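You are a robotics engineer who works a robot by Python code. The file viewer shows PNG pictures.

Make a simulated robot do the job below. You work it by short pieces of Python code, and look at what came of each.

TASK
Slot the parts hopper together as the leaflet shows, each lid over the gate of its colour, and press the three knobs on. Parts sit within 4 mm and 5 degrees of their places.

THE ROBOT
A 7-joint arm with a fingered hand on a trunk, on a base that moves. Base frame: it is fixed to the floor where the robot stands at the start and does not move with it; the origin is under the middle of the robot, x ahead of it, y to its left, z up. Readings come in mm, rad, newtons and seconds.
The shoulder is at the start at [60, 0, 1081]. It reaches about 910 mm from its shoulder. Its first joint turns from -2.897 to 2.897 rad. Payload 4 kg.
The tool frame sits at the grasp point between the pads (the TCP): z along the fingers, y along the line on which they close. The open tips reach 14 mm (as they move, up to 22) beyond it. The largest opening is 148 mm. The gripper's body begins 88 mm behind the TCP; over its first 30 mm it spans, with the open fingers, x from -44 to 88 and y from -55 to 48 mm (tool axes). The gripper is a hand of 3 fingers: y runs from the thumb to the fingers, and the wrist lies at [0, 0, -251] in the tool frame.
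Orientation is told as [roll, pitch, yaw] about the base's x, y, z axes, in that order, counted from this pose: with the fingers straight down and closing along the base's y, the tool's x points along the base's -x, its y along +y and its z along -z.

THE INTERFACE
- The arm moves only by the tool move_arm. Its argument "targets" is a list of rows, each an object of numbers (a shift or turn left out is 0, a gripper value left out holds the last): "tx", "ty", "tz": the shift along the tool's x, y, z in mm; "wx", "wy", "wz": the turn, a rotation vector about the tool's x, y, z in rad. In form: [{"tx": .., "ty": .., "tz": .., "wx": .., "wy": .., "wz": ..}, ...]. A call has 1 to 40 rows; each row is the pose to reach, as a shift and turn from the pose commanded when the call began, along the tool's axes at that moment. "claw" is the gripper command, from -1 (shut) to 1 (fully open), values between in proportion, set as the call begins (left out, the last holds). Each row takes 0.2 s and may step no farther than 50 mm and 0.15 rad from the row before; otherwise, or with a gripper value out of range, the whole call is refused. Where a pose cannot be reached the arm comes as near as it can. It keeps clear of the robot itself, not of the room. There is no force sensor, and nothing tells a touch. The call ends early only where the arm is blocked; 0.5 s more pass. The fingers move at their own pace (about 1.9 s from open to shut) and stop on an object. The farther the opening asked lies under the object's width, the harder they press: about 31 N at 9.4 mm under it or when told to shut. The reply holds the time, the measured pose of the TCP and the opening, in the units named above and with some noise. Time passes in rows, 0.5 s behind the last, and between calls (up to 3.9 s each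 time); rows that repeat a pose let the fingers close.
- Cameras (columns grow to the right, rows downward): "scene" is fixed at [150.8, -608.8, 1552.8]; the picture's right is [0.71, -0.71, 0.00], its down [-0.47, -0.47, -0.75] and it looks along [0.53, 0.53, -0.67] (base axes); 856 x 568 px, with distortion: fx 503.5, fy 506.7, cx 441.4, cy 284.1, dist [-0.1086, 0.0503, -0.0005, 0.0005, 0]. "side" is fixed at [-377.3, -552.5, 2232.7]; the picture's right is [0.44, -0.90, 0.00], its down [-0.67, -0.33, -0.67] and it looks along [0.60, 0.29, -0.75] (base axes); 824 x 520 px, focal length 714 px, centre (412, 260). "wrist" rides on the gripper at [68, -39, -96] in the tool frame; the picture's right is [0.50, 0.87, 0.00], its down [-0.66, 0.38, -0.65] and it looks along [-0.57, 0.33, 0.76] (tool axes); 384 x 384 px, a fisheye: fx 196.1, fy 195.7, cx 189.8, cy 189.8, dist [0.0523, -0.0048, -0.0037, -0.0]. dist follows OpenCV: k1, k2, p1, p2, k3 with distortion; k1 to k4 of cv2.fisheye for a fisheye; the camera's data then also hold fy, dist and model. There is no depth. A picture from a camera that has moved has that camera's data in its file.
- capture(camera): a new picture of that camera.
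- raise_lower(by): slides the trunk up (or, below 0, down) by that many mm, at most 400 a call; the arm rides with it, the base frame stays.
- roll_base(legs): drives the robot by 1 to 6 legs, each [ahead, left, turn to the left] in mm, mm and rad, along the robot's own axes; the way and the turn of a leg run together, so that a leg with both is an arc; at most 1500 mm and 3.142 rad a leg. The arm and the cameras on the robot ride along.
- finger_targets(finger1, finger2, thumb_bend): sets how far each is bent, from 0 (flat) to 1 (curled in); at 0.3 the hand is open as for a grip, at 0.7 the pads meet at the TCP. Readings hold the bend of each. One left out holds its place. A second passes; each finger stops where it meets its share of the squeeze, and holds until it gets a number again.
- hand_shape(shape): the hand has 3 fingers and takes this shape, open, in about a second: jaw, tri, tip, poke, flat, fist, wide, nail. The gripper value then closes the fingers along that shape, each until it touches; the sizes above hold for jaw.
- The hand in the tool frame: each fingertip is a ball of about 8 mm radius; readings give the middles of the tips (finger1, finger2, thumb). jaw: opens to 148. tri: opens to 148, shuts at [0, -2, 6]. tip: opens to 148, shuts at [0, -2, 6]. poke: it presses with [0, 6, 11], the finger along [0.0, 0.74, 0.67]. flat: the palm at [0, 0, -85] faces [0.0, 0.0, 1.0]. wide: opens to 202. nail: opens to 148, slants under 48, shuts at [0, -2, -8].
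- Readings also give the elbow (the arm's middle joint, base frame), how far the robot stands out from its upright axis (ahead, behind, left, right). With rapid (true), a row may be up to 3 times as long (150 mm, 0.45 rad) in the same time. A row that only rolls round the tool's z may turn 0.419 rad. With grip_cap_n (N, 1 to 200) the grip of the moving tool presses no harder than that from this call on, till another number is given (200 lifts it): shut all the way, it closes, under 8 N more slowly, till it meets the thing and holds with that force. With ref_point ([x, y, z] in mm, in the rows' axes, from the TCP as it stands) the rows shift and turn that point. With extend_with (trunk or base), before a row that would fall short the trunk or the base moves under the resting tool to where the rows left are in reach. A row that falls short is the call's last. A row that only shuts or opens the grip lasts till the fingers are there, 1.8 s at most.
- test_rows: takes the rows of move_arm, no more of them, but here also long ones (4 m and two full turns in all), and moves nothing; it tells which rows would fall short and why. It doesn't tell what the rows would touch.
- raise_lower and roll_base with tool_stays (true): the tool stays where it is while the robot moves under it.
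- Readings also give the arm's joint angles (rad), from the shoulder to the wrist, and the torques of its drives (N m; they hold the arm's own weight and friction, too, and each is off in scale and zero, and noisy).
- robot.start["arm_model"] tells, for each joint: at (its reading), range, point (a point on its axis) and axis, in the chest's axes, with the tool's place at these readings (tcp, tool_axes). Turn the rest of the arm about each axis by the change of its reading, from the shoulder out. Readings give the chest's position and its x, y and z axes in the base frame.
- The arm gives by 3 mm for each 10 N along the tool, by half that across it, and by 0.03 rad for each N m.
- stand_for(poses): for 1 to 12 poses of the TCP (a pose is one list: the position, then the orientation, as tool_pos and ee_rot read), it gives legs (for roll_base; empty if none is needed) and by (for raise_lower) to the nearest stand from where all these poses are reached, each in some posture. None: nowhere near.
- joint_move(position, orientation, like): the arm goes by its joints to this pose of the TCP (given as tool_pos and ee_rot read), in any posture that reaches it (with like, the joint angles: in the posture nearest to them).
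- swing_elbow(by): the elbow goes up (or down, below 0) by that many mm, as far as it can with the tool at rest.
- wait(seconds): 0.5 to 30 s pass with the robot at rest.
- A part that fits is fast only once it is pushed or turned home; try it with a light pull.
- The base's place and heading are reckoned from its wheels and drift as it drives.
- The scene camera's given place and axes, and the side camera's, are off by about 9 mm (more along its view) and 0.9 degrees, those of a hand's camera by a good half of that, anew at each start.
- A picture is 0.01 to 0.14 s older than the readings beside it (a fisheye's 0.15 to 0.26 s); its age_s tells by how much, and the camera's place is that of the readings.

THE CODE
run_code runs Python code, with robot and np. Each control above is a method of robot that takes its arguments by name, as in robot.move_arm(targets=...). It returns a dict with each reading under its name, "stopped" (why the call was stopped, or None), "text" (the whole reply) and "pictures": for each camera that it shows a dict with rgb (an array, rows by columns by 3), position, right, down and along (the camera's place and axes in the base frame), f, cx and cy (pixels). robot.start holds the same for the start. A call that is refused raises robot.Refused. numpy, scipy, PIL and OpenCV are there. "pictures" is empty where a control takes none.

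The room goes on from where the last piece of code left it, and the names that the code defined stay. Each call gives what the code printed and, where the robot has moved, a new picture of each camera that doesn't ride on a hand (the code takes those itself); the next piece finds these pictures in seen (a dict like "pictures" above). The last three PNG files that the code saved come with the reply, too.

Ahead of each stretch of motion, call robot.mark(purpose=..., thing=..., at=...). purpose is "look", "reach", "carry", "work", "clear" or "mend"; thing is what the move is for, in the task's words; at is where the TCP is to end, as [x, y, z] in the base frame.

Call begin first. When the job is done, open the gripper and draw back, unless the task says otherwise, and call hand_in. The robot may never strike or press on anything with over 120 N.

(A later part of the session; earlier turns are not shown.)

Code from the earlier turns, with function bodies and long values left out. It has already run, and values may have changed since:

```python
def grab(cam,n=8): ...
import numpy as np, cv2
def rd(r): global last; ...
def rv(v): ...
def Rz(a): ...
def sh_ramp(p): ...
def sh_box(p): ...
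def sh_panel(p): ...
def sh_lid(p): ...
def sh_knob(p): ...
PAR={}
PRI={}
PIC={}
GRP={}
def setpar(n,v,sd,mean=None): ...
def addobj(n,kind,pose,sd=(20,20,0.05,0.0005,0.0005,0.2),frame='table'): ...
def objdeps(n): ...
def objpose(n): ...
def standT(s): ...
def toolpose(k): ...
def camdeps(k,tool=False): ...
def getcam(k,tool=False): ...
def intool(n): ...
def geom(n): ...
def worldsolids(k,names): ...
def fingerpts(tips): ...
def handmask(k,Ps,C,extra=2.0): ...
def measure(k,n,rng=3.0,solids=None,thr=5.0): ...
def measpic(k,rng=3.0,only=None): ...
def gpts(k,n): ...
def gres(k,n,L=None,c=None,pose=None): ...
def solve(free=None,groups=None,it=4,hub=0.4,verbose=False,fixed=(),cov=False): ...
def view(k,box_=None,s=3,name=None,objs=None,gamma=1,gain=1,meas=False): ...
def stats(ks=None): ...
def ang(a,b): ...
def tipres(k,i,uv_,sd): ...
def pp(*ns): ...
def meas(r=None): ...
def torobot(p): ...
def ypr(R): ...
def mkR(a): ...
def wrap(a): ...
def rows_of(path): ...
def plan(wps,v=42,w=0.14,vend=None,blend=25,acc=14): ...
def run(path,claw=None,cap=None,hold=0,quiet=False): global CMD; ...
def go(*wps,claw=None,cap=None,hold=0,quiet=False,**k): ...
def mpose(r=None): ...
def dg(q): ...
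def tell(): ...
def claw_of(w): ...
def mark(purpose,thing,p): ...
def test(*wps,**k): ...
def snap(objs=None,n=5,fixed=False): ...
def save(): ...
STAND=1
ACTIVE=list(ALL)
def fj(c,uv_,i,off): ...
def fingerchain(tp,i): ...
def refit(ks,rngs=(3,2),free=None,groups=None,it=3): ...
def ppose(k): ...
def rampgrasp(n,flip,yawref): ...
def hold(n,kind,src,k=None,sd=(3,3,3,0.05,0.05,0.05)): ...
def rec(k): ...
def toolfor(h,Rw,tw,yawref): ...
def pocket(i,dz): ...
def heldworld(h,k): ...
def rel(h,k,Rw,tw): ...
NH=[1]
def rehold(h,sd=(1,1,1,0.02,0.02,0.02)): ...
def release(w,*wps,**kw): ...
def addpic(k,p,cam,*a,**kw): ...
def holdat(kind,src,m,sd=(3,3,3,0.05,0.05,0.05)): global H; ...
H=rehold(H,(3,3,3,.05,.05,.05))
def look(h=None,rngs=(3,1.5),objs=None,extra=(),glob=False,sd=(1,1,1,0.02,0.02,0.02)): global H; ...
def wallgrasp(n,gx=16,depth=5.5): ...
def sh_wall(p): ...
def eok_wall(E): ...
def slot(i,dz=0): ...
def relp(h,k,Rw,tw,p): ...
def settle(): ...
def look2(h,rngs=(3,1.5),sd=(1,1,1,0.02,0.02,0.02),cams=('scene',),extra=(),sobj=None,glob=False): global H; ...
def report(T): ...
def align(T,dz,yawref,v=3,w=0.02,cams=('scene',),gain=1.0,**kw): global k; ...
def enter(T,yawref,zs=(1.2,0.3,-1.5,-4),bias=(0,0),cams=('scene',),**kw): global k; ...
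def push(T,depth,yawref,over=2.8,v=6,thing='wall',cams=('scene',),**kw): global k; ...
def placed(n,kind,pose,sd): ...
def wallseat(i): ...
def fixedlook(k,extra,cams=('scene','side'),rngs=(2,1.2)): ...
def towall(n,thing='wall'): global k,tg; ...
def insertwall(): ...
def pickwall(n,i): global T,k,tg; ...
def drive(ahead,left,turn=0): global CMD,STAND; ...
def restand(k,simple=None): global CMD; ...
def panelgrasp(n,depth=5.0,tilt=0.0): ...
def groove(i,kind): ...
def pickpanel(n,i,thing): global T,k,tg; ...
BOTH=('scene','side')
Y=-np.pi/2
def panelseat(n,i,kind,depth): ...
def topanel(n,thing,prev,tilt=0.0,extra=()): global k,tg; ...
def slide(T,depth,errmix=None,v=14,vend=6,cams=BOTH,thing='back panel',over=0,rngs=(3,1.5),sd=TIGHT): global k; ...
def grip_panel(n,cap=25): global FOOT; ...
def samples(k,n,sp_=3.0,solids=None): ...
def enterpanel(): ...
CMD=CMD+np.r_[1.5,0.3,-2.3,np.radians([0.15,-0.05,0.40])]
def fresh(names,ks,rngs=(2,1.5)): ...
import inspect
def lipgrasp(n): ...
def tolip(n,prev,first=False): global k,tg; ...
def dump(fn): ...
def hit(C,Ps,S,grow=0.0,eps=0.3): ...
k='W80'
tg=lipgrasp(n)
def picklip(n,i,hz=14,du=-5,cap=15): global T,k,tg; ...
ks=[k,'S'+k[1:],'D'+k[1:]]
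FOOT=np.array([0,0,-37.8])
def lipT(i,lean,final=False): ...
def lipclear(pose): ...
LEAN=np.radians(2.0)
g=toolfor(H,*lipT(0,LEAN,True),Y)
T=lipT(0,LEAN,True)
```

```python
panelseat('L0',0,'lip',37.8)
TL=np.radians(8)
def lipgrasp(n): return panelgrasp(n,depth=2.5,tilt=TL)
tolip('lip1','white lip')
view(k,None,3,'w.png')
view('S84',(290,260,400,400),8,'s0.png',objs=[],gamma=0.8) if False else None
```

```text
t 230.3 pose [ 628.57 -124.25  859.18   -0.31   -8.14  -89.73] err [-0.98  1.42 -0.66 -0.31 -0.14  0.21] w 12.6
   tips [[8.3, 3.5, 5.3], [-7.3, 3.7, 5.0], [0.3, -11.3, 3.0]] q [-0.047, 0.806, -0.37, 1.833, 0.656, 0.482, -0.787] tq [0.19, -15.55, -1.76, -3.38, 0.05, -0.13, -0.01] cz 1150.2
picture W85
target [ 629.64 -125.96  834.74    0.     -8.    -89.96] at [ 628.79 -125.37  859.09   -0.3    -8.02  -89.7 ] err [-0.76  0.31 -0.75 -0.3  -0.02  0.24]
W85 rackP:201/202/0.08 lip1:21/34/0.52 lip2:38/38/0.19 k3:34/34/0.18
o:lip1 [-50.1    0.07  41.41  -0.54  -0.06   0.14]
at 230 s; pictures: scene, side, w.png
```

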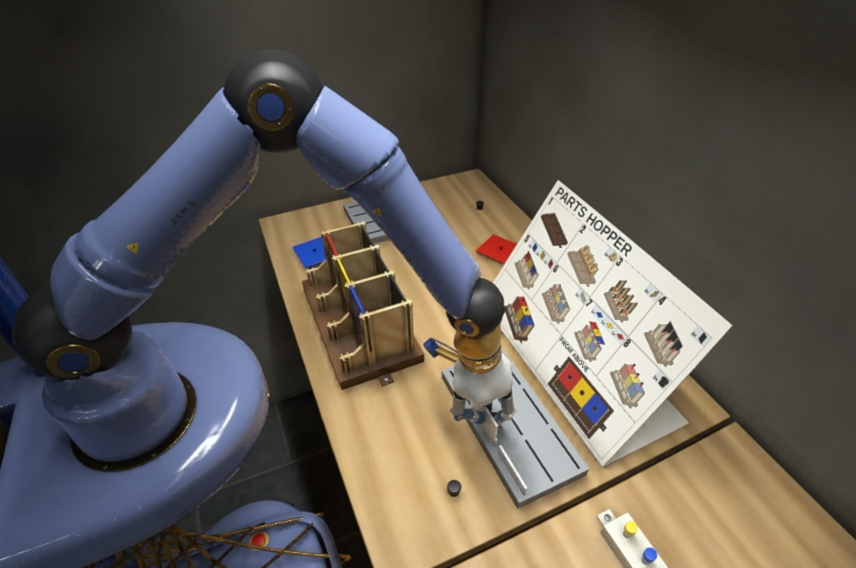

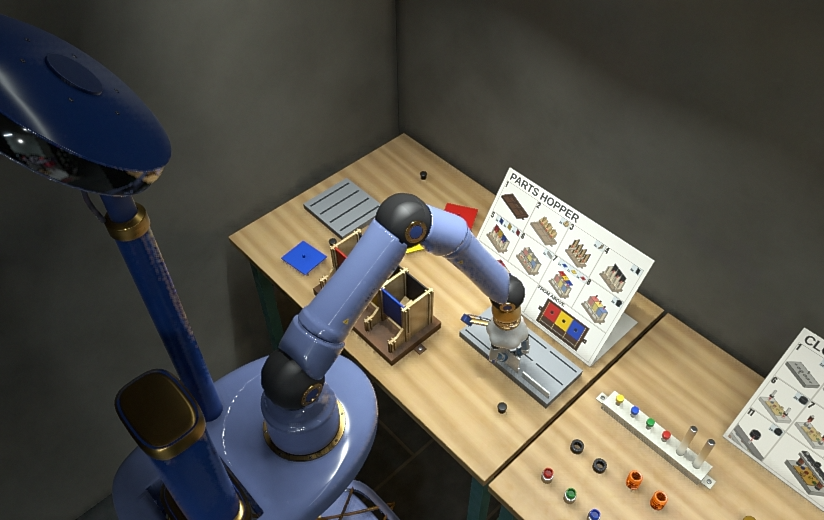

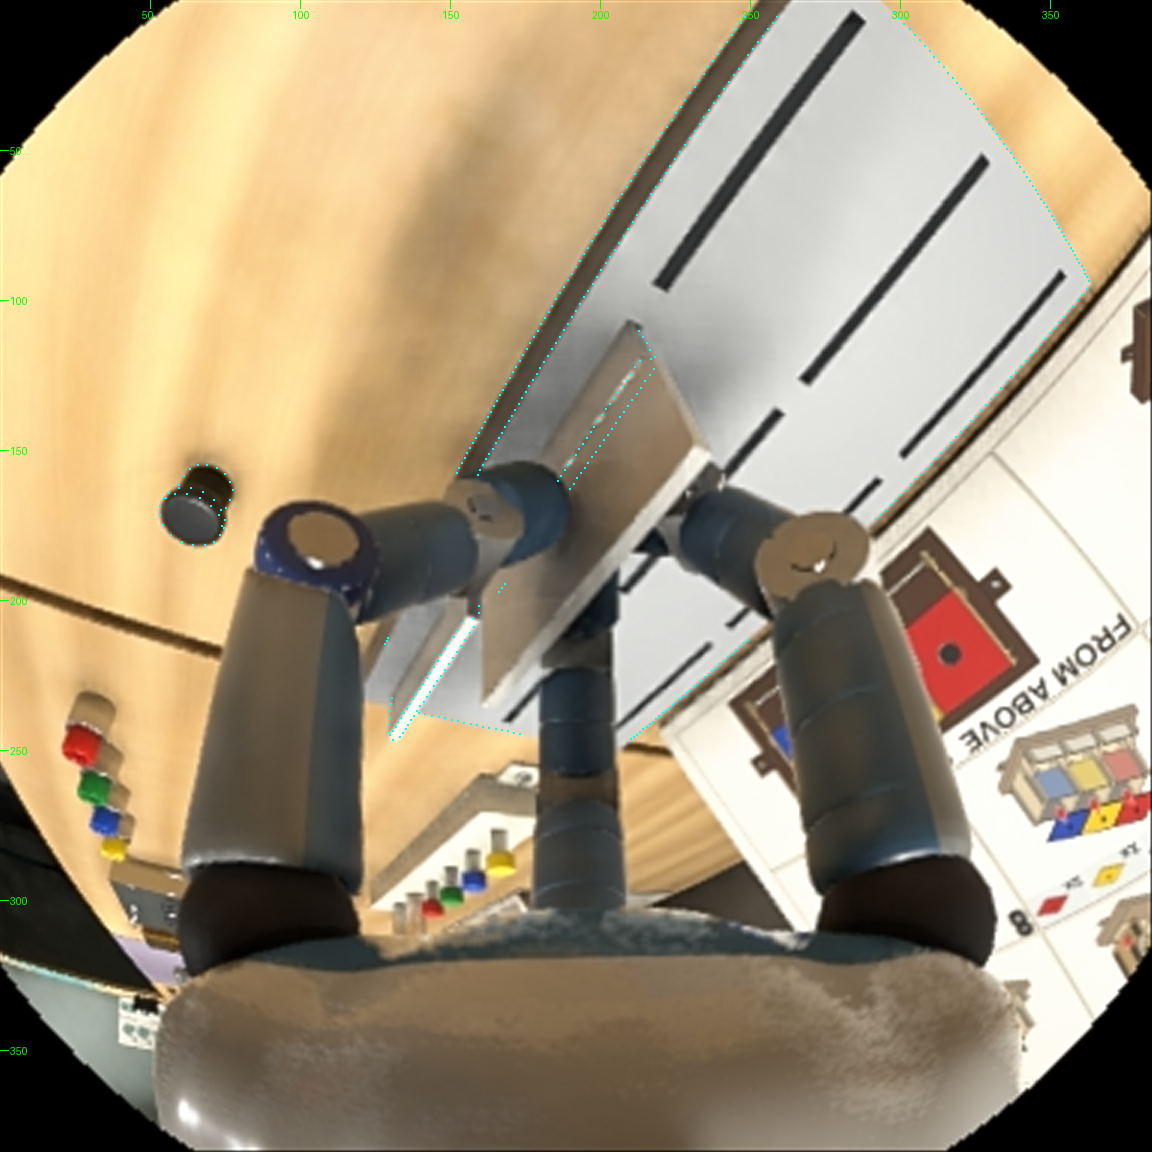

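```python
print(last['text']); print(claw_of(18),claw_of(20),claw_of(25)); dump(claw_of); dump(run)
addpic('S85',grab('scene',5),'scene',last,STAND,list(ACTIVE),k); addpic('D85',grab('side',5),'side',last,STAND,list(ACTIVE),k)
view('S85',(290,210,440,400),6,'s.png',gamma=0.8)
a_=view('S85',(440,370,540,500),8,'s2.png',objs=['lip1','lip2'],gamma=0.9)
view(k,(130,90,270,260),7,'w.png',objs=['lip1'],gamma=0.8)
```

```text
clock: 230.3
tool_pos: [544.6, -332.1, 859.3]
ee_rot: [0.142, -0.006, -1.923]
grip_width: 12.6
shape: jaw
bend: [0.7, 0.7, 0.66]
fingertips: [[8.3, 3.5, 5.3], [-7.3, 3.7, 5.0], [0.3, -11.3, 3.0]]
joint angles: [-0.047, 0.806, -0.37, 1.833, 0.656, 0.482, -0.787]
joint torques: [0.19, -15.55, -1.76, -3.38, 0.05, -0.13, -0.01]
elbow: [385.3, -154.8, 1360.6]
joints allow a turn about the tool's z of: [4.189, -3.665]
trunk travel left (down, up): [-585.0, 5.0]
robot x, y, heading: [80.2, -37.9, -0.36]
stands out: [576.0, 345.0, 320.0, 326.0]
chest position: [79.0, -38.0, 1150.2]
chest axes: [[0.9342, -0.3566, 0.0], [0.3566, 0.9342, -0.0001], [0.0001, 0.0001, 1.0]]
-0.7567567567567568 -0.7297297297297297 -0.6621621621621622

L55: c(2) f(w) binary_op(*) c(148) binary_op(/) c(1) binary_op(-) return_value() 

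L37: 
L39: g(list + NULL) f(path) call(1) f(path) c(-1) binary_subscr() build_list(1) f(hold) binary_op(*) binary_op(+) =>(path) 
L40: f(path) to_bool() pop_jump_if_false(to L5) 
L41: f(path) c(None) c(40) binary_slice() f(path) c(40) c(None) binary_slice() =>_=>(path, seg) build_map(0) =>(kw) 
L42: f(claw) pop_jump_if_none(to L2) g(float + NULL) f(claw) call(1) f(kw) c('claw') store_subscr() 
L43: f(cap) pop_jump_if_none(to L3) g(float + NULL) f(cap) call(1) f(kw) c('grip_cap_n') store_subscr() 
L44: g(rd + NULL) g(robot) attr(move_arm) c(()) c('targets') g(rows_of + NULL) f(seg) call(1) build_map(1) f(kw) dict_merge(1) call_function_ex(1) call(1) =>(r) g(np) attr(array + NULL|self) f(seg) c(-1) binary_subscr() g(float) call(2) store_g(CMD) c(None) =>(claw) 
L45: f(r) c('stopped') binary_subscr() to_bool() pop_jump_if_false(to L4) 
L46: g(print + NULL) c('STOPPED') f(r) c('stopped') binary_subscr() call(2) pop_top() g(print + NULL) f(r) c('text') binary_subscr() call(1) pop_top() jump_forward(to L5) 
L40: f(path) to_bool() pop_jump_if_false(to L5) jump_backward(to L1) 
L47: f(quiet) to_bool() pop_jump_if_true(to L6) g(tell + NULL) call(0) pop_top() 
L48: f_check(r) return_value()
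at 230 s; pictures: s.png, s2.png, w.png
```

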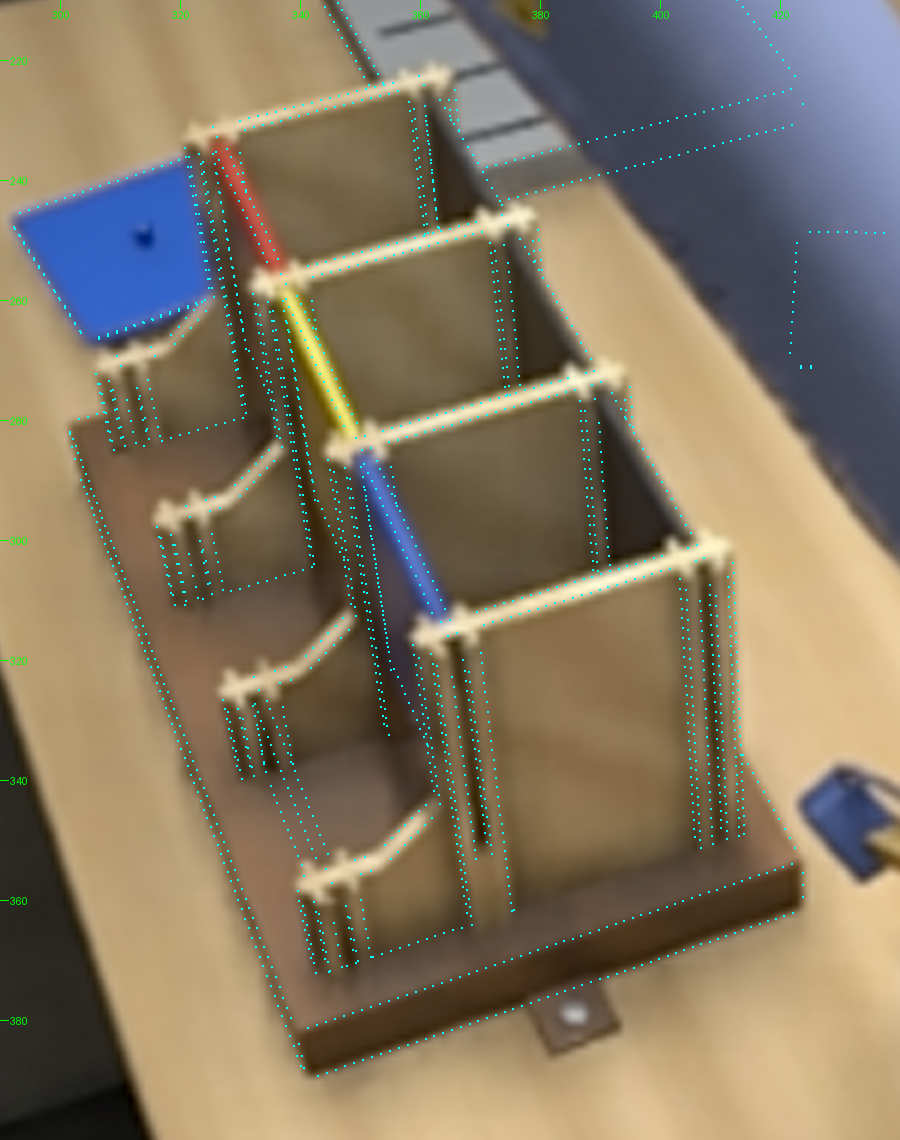

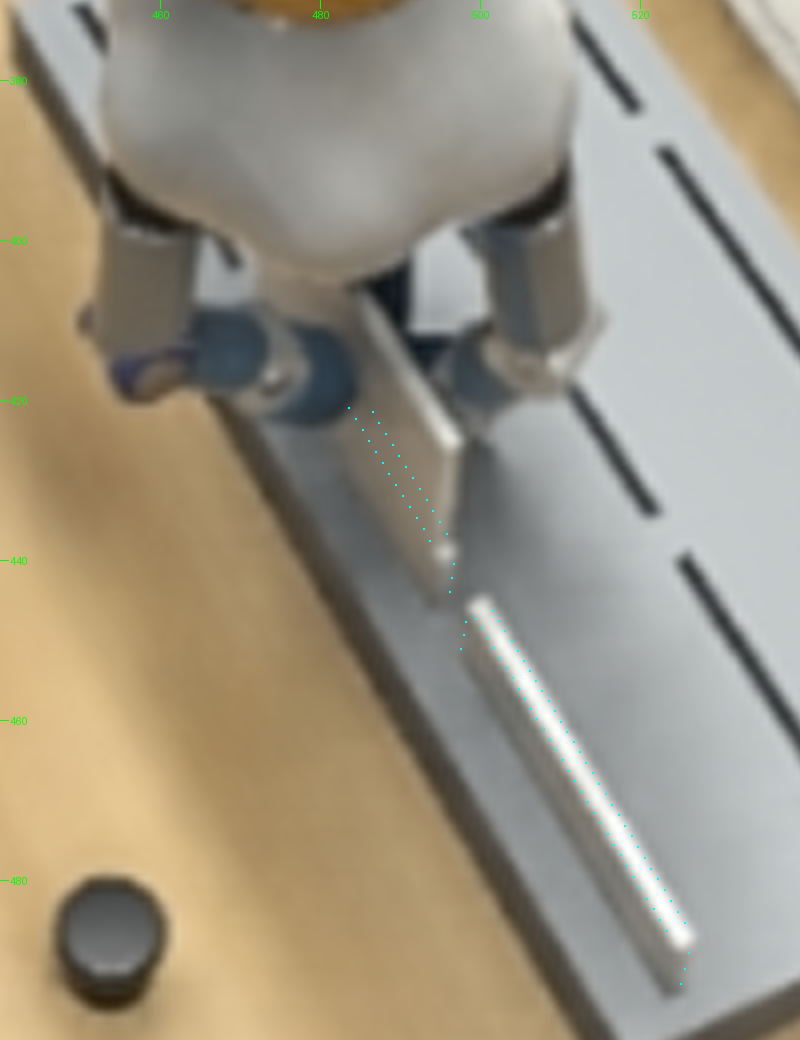

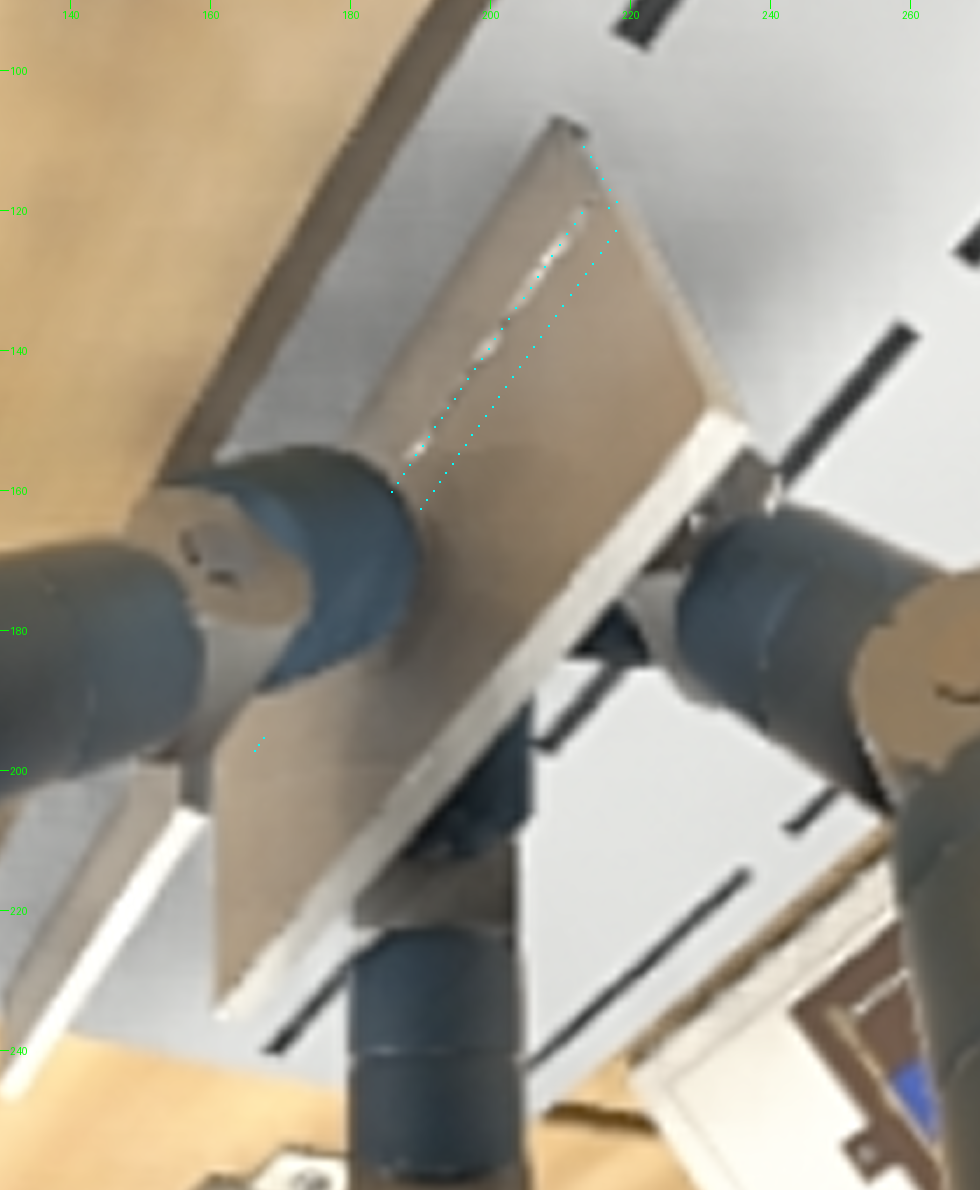

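```python
ACTIVE.remove('L0'); 
for g in [g for g in GRP if g[1]=='L0' or (g[0]=='W85' and g[1]=='lip1')]: del GRP[g]
NH[0]+=1; H='h%d'%NH[0]; addobj(H,'lip',[0,-1.5,15,0,np.radians(13),np.pi/2],(3,3,3,0.05,0.15,0.05),'tool')
ks=['W85','S85','D85']
for kk in ks: PIC[kk]['objs']=[o for o in PIC[kk]['objs'] if o!='L0']+[H]
ct=getcam(k,tool=True)
def heldpts(p):
    R=Rz(p[5])@rv([p[3],p[4],0]); P=np.array([[-1.92,39,0],[1.92,39,0],[-1.92,-39,0],[1.92,-39,0],[1.92,39,-37.8]])
    return P@R.T+p[:3]
print(ct.proj(heldpts(PAR['o:'+H])*[-1,1,-1]).round(1), ct.proj(heldpts(PAR['o:'+H])*[1,-1,-1]).round(1))
for r_ in (5,3,2,1.5,1.2):
    for kk in ks: measpic(kk,r_,only=[H])
    solve(['o:'+H],[g for g in GRP if g[0] in ks and g[1]==H],it=3)
print(dg(PAR['o:'+H])); stats(ks); print(heldworld(H,k))
view(k,(130,90,270,260),7,'w.png',objs=[H],gamma=0.8)
view('S85',(440,370,540,500),8,'s2.png',objs=[H],gamma=0.9)
```

```text
[[228.8 147.6]
 [234.6 150.3]
 [160.6 234.2]
 [165.6 234.9]
 [212.8 116.3]] [[169.3 237.1]
 [164.6 234.5]
 [239.7 153.9]
 [233.4 149.6]
 [177.6 202.8]]
[-0.32 -0.74 15.21  0.13 15.83 89.25]
W85 rackP:201/202/0.08 lip2:38/38/0.19 k3:34/34/0.18 h76:103/111/0.36
S85 h76:19/20/0.25
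D85 h76:12/12/0.37
(array([[ 0.99,  0.01,  0.14],
       [-0.01,  1.  ,  0.  ],
       [-0.14, -0.  ,  0.99]]), array([ 625.93, -124.97,  874.05]))
at 230 s; pictures: w.png, s2.png
```

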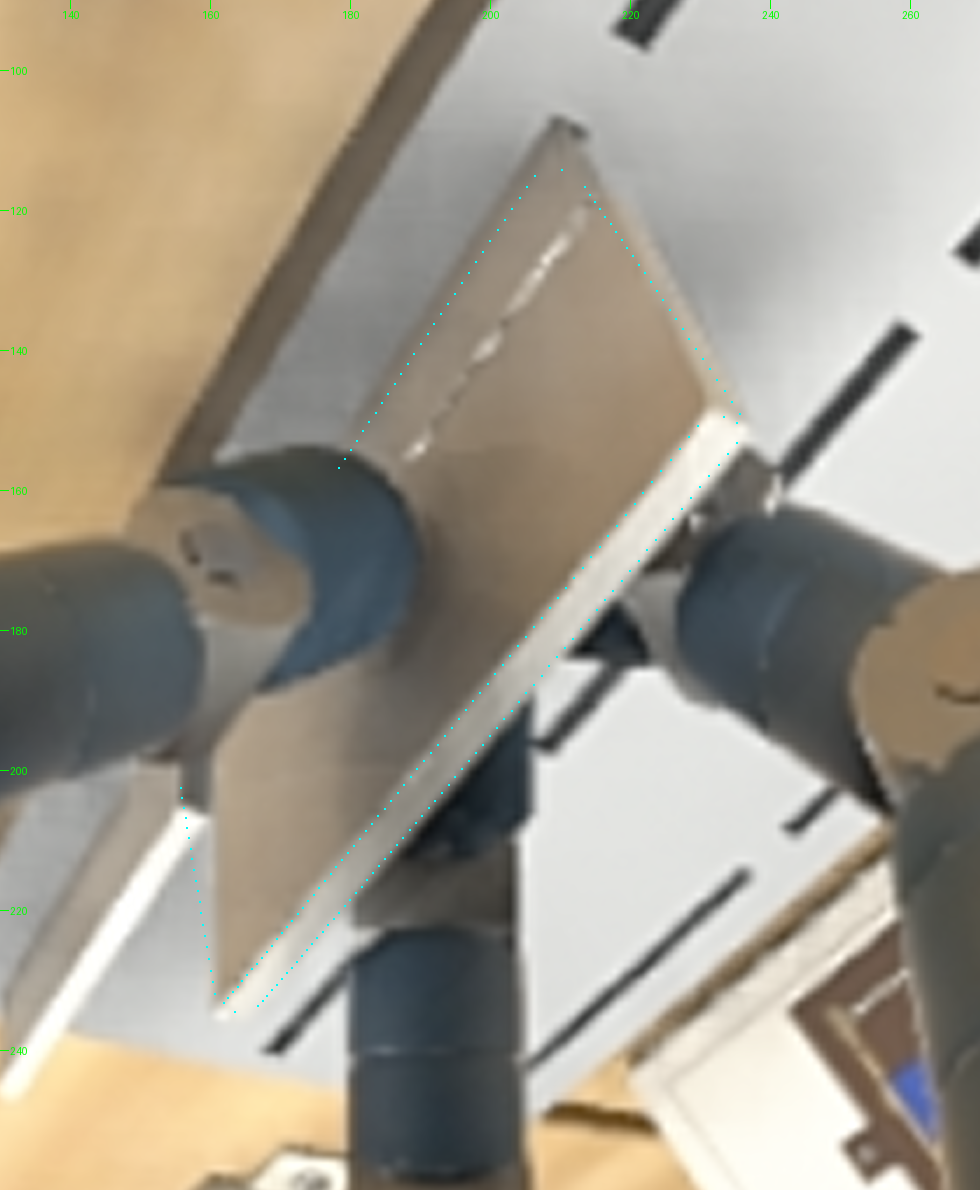

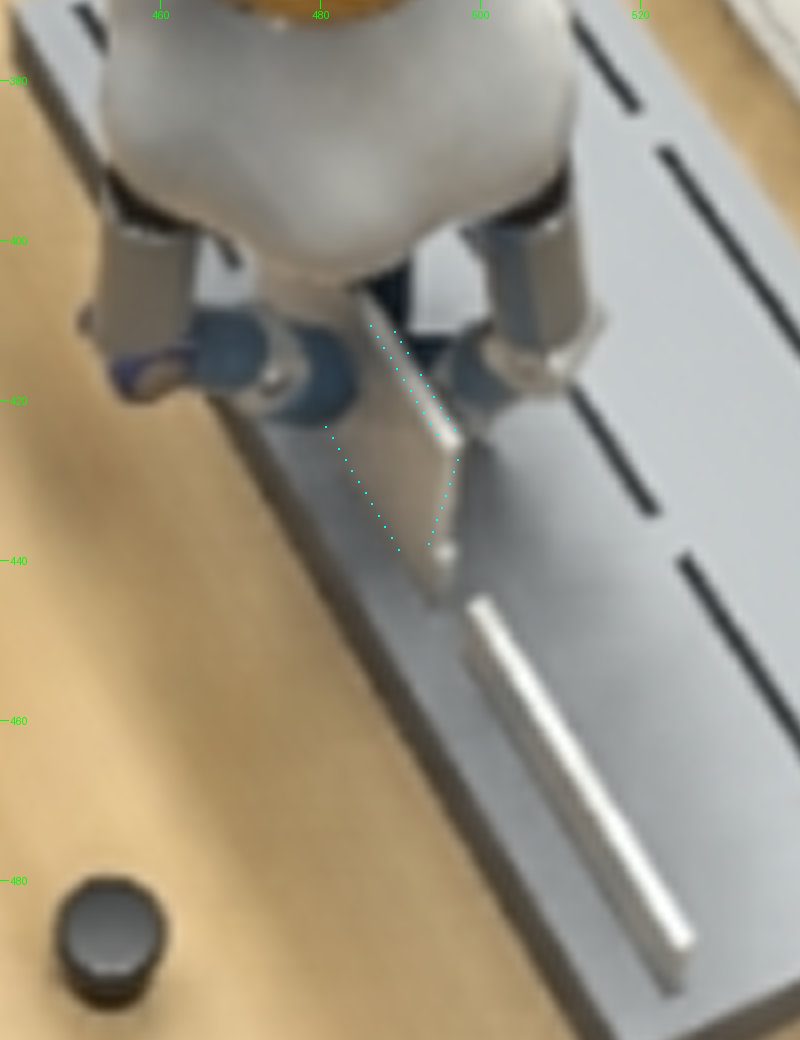

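```python
def fitheld(ks,tilts=(2,4.5,7),dz=(0,),rngs=(2.5,1.5,1.2)):
    """several starts; keep the one that most edge points agree with"""
    p0=PAR['o:'+H].copy(); out=[]
    for tl in tilts:
      for z in dz:
        m=p0.copy(); m[2]+=z; m[4]=np.radians(tl); m[1]=-5.0+(m[2]+4.5)*np.tan(m[4])-0.3; PAR['o:'+H]=m.copy(); PRI['o:'+H]=(m.copy(),np.array([1.5,1.5,2,0.03,0.1,0.03]))
        for r_ in rngs:
            for kk in ks: measpic(kk,r_,only=[H])
            solve(['o:'+H],[g for g in GRP if g[0] in ks and g[1]==H],it=2)
        sc=sum(np.exp(-0.5*(np.asarray(gres(g))*1.0)**2).sum() for g in GRP if g[0] in ks and g[1]==H)
        out.append((sc,PAR['o:'+H].copy())); print(round(sc,1),dg(PAR['o:'+H]))
    m=max(out,key=lambda a:a[0])[1]; PAR['o:'+H]=m.copy(); PRI['o:'+H]=(m.copy(),np.array([1.5,1.5,2,0.03,0.1,0.03]))
    for kk in ks: measpic(kk,1.2,only=[H])
    solve(['o:'+H],[g for g in GRP if g[0] in ks and g[1]==H],it=2)
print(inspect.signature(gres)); dump(stats)
def carrylip(i,hz=12,du=-5,purpose='carry'):
    global k,T,tg
    T=lipT(i,LEAN); tg=toolfor(H,*T,Y); mark(purpose,'white lip',tg+[0,0,FOOT[2],0,0,0])
    up=CMD+[0,0,45,0,0,0]; a=np.r_[CMD[0]-45,min(CMD[1]+90,5),980,CMD[3:]]; b=np.r_[tg[0]-12,tg[1]-12,1000,tg[3:]]
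    wps=[up,a,b,tg+[-14,0,50,0,0,0],tg+[du,0,hz,0,0,0]]
    p1=plan(wps,blend=[14,35,30,18],vend=5)
    run(np.r_[[CMD+[0,0,5,0,0,0]],p1],hold=2)
    k=look2(H,(3,1.5),sd=(1.5,1.5,2,0.03,0.1,0.03),cams=BOTH,extra=['A%d'%i,'A%d'%(i+1)]); stats([k,'S'+k[1:],'D'+k[1:]]); T=lipT(i,LEAN); report(T)
for g in [g for g in GRP if g[1]==H]: del GRP[g]
PAR['o:'+H][:]=[-0.3,-3.3,15.2,0,np.radians(4.5),np.pi/2]
mark('mend','white lip',CMD)
run([CMD.copy()],claw=-1,cap=15)
carrylip(0,purpose='mend')
view(k,(130,70,300,260),6,'w.png',gamma=0.8)
```

```text
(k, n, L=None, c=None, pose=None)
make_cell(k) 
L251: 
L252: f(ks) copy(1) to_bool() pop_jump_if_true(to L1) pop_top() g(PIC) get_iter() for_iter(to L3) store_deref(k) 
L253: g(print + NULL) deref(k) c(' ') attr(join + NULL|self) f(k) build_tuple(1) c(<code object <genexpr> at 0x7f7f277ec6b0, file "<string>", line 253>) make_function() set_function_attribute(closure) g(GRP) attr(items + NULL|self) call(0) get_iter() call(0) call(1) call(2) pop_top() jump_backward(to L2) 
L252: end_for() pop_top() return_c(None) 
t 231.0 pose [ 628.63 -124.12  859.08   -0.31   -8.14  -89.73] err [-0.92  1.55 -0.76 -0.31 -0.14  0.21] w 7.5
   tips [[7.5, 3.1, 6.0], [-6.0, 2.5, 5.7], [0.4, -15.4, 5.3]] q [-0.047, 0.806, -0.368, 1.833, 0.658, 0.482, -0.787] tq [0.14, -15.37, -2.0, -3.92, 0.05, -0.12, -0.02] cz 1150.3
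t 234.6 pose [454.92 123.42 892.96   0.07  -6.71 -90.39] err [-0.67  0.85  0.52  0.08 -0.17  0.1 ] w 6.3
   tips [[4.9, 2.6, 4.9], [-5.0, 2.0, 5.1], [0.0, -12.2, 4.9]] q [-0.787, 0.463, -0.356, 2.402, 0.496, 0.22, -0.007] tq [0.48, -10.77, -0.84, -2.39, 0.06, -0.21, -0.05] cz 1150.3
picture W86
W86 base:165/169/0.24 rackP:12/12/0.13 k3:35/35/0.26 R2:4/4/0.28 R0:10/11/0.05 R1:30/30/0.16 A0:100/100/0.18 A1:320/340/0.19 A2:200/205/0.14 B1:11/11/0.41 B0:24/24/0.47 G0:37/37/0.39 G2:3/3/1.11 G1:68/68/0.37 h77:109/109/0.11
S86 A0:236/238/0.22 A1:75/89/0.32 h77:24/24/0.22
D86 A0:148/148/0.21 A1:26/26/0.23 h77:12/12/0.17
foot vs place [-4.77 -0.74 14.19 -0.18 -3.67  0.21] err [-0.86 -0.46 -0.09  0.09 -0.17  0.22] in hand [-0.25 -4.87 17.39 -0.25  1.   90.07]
at 235 s; pictures: scene, side, w.png
```

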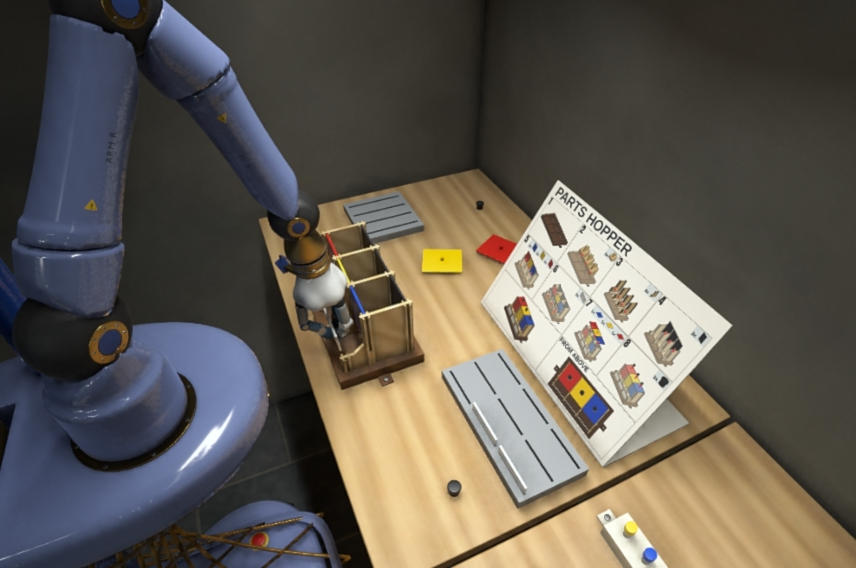

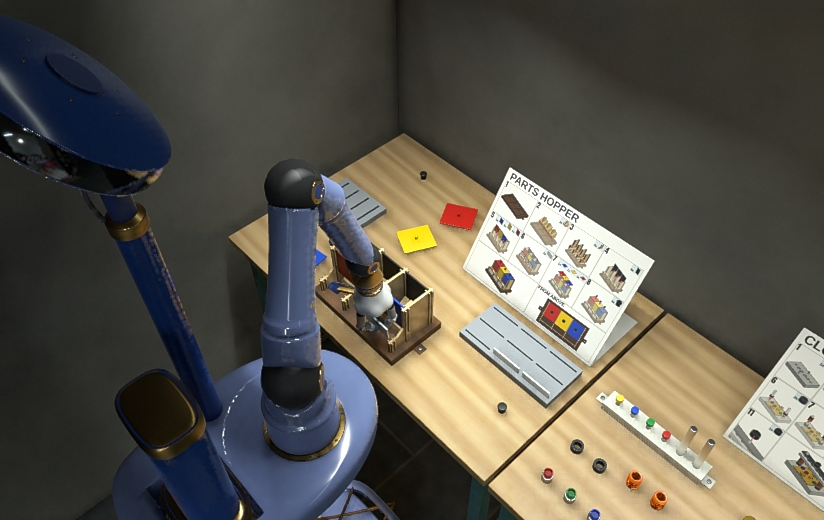

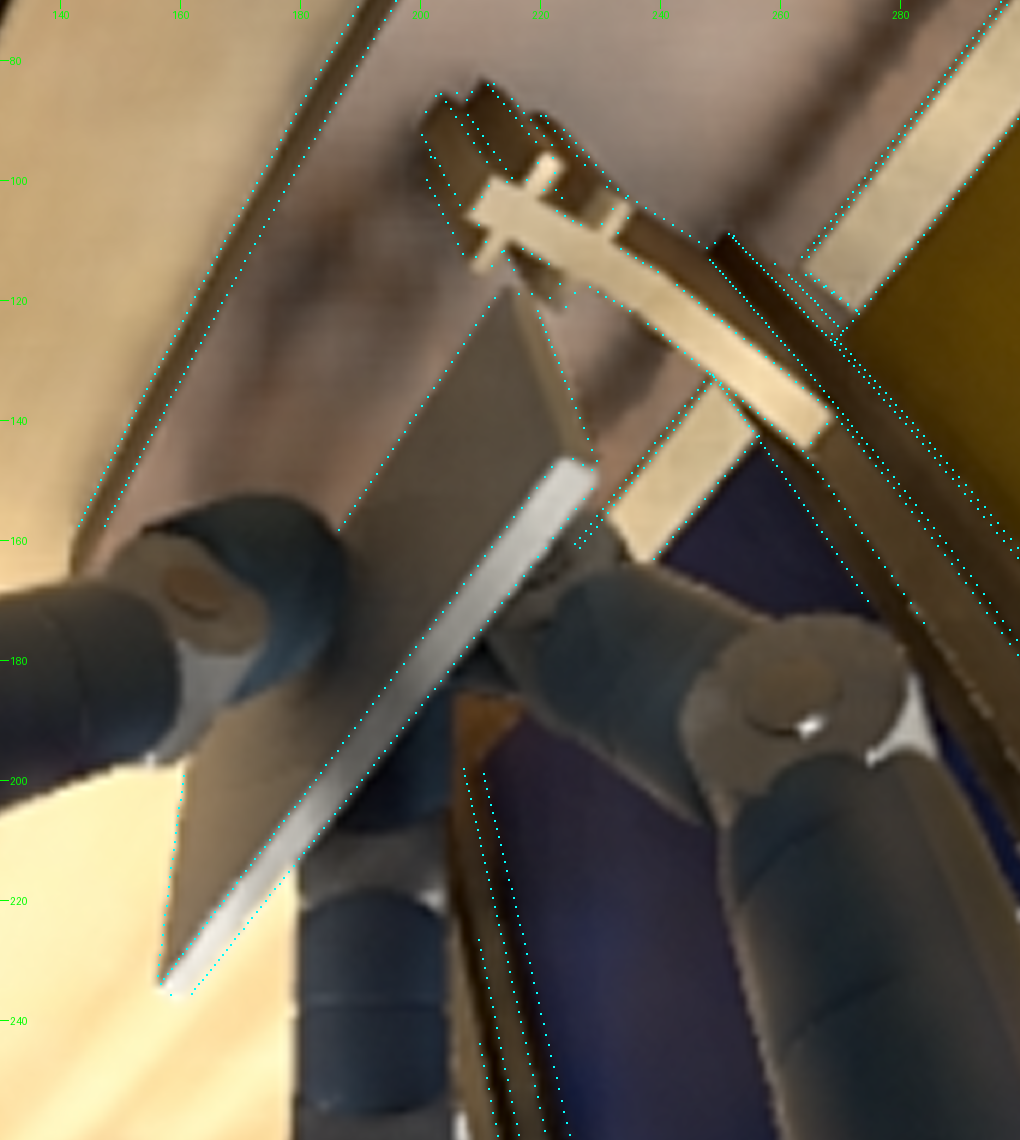

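```python
ks=[k,'S'+k[1:],'D'+k[1:]]; fresh(['A0','A1'],ks,rngs=(1.5,1.2))
def leanfor(hand_deg): return np.radians(hand_deg)-PAR['o:'+H][4]
T=lipT(0,leanfor(6.5)); report(T)
e=align(T,2.3,Y,cams=BOTH,v=8,w=0.03,rngs=(2,1.2))
if abs(e[1])>1.2 or abs(e[0])>1.6: e=align(T,1.8,Y,cams=BOTH,rngs=(2,1.2))
e=enter(T,Y,zs=(1.6,0.6,-1.2,-4),cams=BOTH,rngs=(2,1.2))
view(k,(130,70,300,260),6,'w.png',gamma=0.8)
```

```text
foot vs place [-3.84 -0.78 14.4  -0.23 -0.2   0.1 ] err [-0.94 -0.35 -0.12  0.06 -0.2   0.18] in hand [-0.25 -4.87 17.41 -0.27  1.   90.08]
picture W87
foot vs place [-0.04  0.46  3.1   0.42  0.32  0.28] err [-0.91 -0.37  0.25  0.13  0.05  0.27] in hand [-0.49 -5.06 17.82  0.09  1.07 90.26]
picture W88
tq [0.13, -11.58, -1.01, -2.33, -0.01, -0.17, -0.01]
foot vs place [-0.13  1.11 -4.62  0.23 -0.1  -0.17] err [-0.62  0.75 -0.33  0.19 -0.12  0.02] in hand [-0.33 -5.05 17.81  0.25  1.13 90.34]
at 237 s; pictures: scene, side, w.png
```

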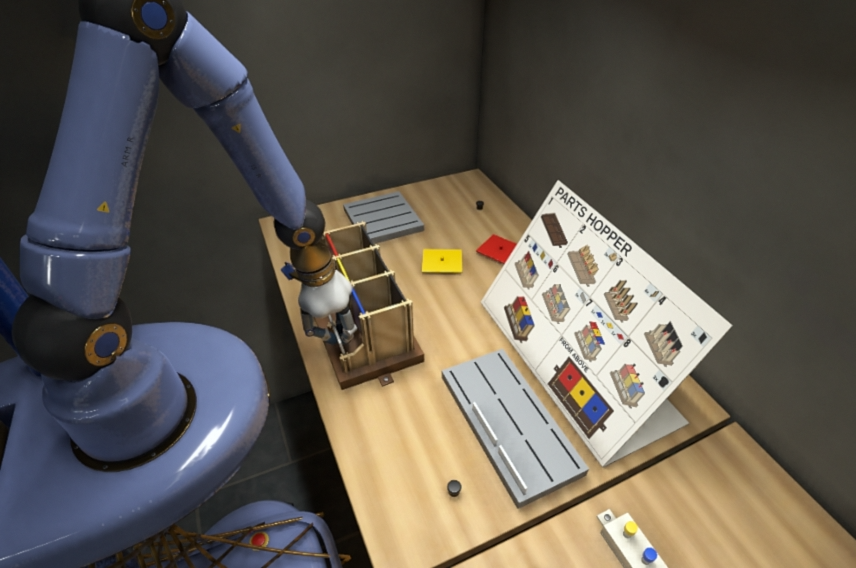

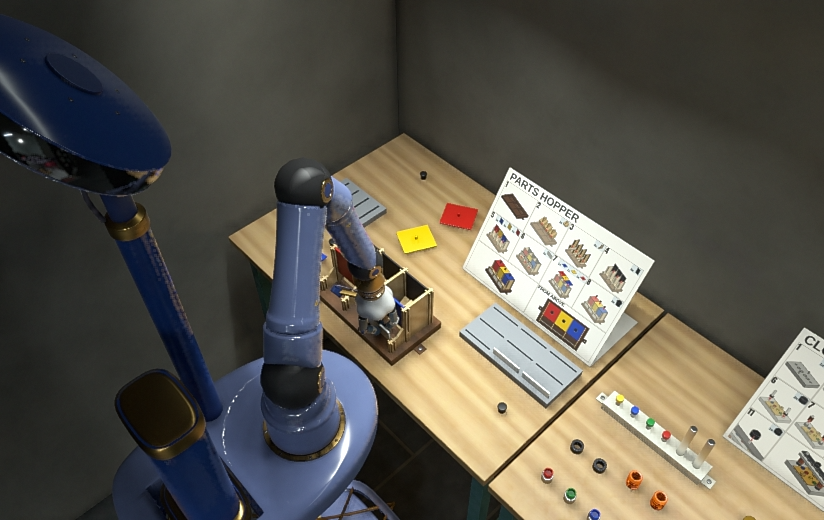

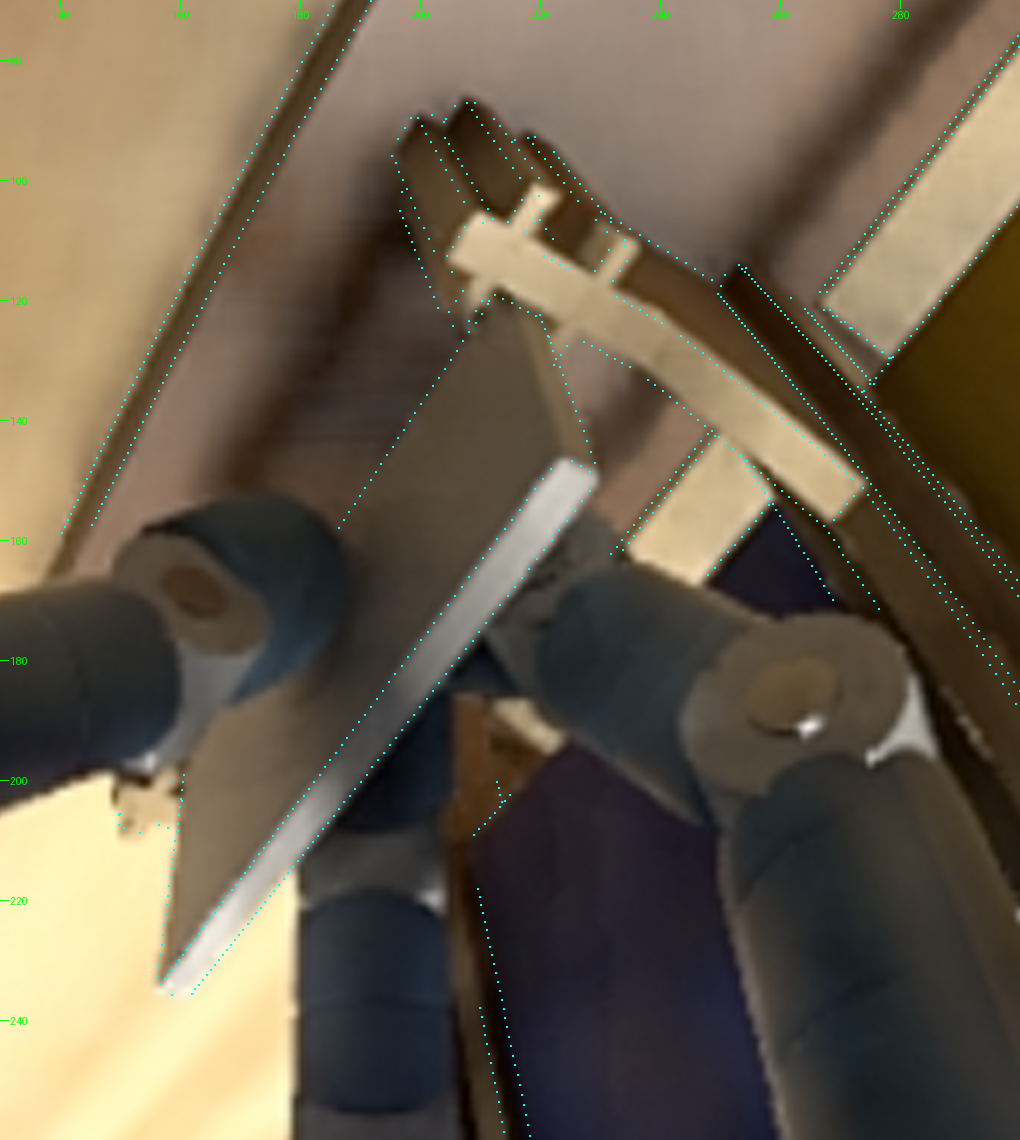

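```python
R_,t_=groove(0,'lip'); a_=np.r_[0,-np.radians(8),ppose(k)[5]]
g=np.r_[t_-mkR(a_)@[PAR['o:'+H][0],-5,-5]+[-0.3,0,0],a_]; g[2]=852.5; print(dg(g),lipclear(g))
err=(ppose(k)-CMD)*[.7,.6,1,.7,.7,.7]
mark('mend','white lip',g); go(g-err,v=8,vend=3,hold=1)
run([CMD.copy()],claw=claw_of(25),hold=1)
panelseat('L0',0,'lip',37.8)
k=look(extra=['L0']); stats([k]); pp('o:L0'); print(dg(ppose(k)))
view(k,None,3,'w.png',gamma=0.8)
```

```text
[460.7  122.68 852.5    0.    -8.   -90.85] 5.980977633760972
t 238.1 pose [462.31 123.93 853.46  -0.17  -7.79 -90.84] err [ 1.18  1.7   0.63 -0.04  0.12  0.03] w 6.4
   tips [[4.9, 2.6, 4.9], [-5.0, 2.0, 5.1], [0.4, -12.4, 3.6]] q [-0.637, 0.585, -0.188, 2.381, 0.553, 0.075, -0.058] tq [0.24, -11.08, -0.47, -1.8, 0.0, -0.17, -0.05] cz 1150.3
t 239.7 pose [462.02 124.14 853.36  -0.06  -7.91 -90.85] err [0.89 1.91 0.53 0.07 0.01 0.02] w 25.1
   tips [[16.3, 10.4, 4.4], [-16.4, 9.8, 5.7], [0.3, -21.0, 6.5]] q [-0.632, 0.583, -0.183, 2.384, 0.553, 0.07, -0.059] tq [-0.06, -11.5, -0.94, -2.65, 0.0, -0.44, 0.01] cz 1150.3
picture W89
W89 base:115/166/0.94 rackP:10/10/0.02 k3:30/31/0.34 R0:11/11/0.75 R1:48/48/0.24 A0:106/128/0.76 A1:159/288/0.76 A2:116/121/0.26 B0:14/14/0.19 G0:14/15/1.57 G1:32/43/1.16 L0:43/70/0.40
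o:L0 [-61.33 -87.29  60.22  -0.02   0.    -0.14]
[461.84 123.81 852.82   0.    -7.84 -90.94]
at 240 s; pictures: scene, side, w.png
```

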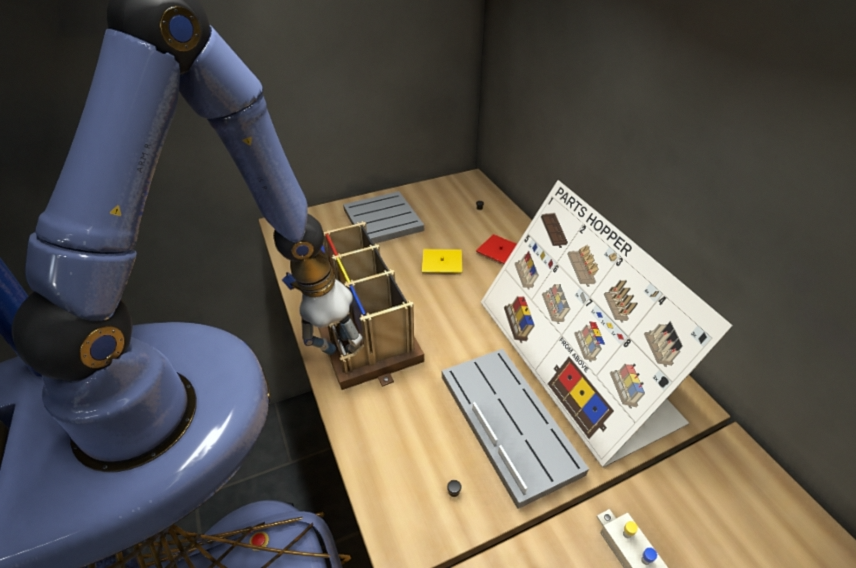

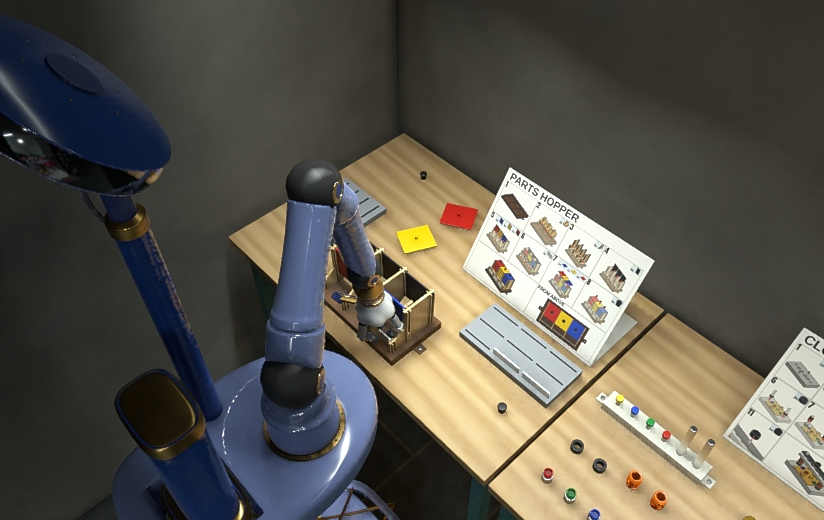

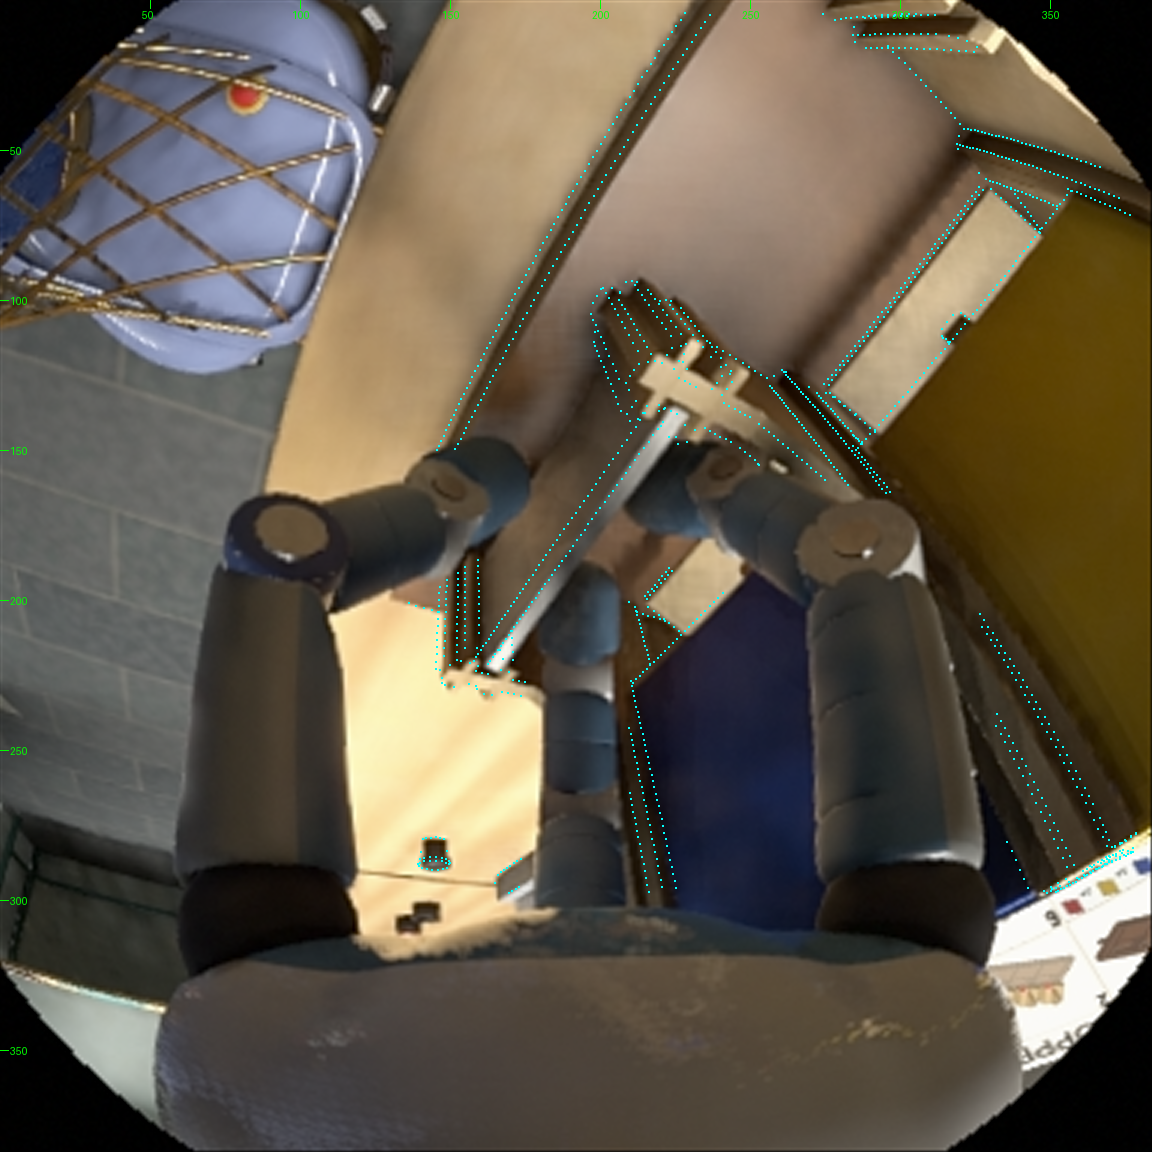

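```python
for g in [g for g in GRP if g[0]==k]: del GRP[g]
ks=[k,'S'+k[1:],'D'+k[1:]]
addpic(ks[1],grab('scene',5),'scene',last,STAND,list(ACTIVE),k); addpic(ks[2],grab('side',5),'side',last,STAND,list(ACTIVE),k)
for r_ in (4,2,1.5):
    measpic(k,r_,only=['base','rackP','k3','R0','R1']); solve(['p:'+k],[g for g in GRP if g[0]==k],it=3)
stats([k]); print(dg(ppose(k)))
for n in ['A0','A1','A2','A3']: pp('o:'+n)
view(k,(130,40,384,320),4,'w.png',gamma=0.7)
view(ks[1],(290,210,440,400),6,'s.png',gamma=0.8)
```

```text
W89 base:160/167/0.18 rackP:9/9/0.08 k3:31/31/0.35 R0:12/12/0.23 R1:49/49/0.04
[460.24 123.53 852.96   0.02  -7.94 -90.85]
o:A0 [  -0.42 -128.91  146.26   -0.24    0.03    0.01]
o:A1 [ -0.27 -43.61 146.23   0.02  -0.05   0.17]
o:A2 [  0.54  42.83 145.87   0.     0.01   0.19]
o:A3 [  0.39 130.3  145.69  -0.55   0.12   0.27]
at 240 s; pictures: w.png, s.png
```

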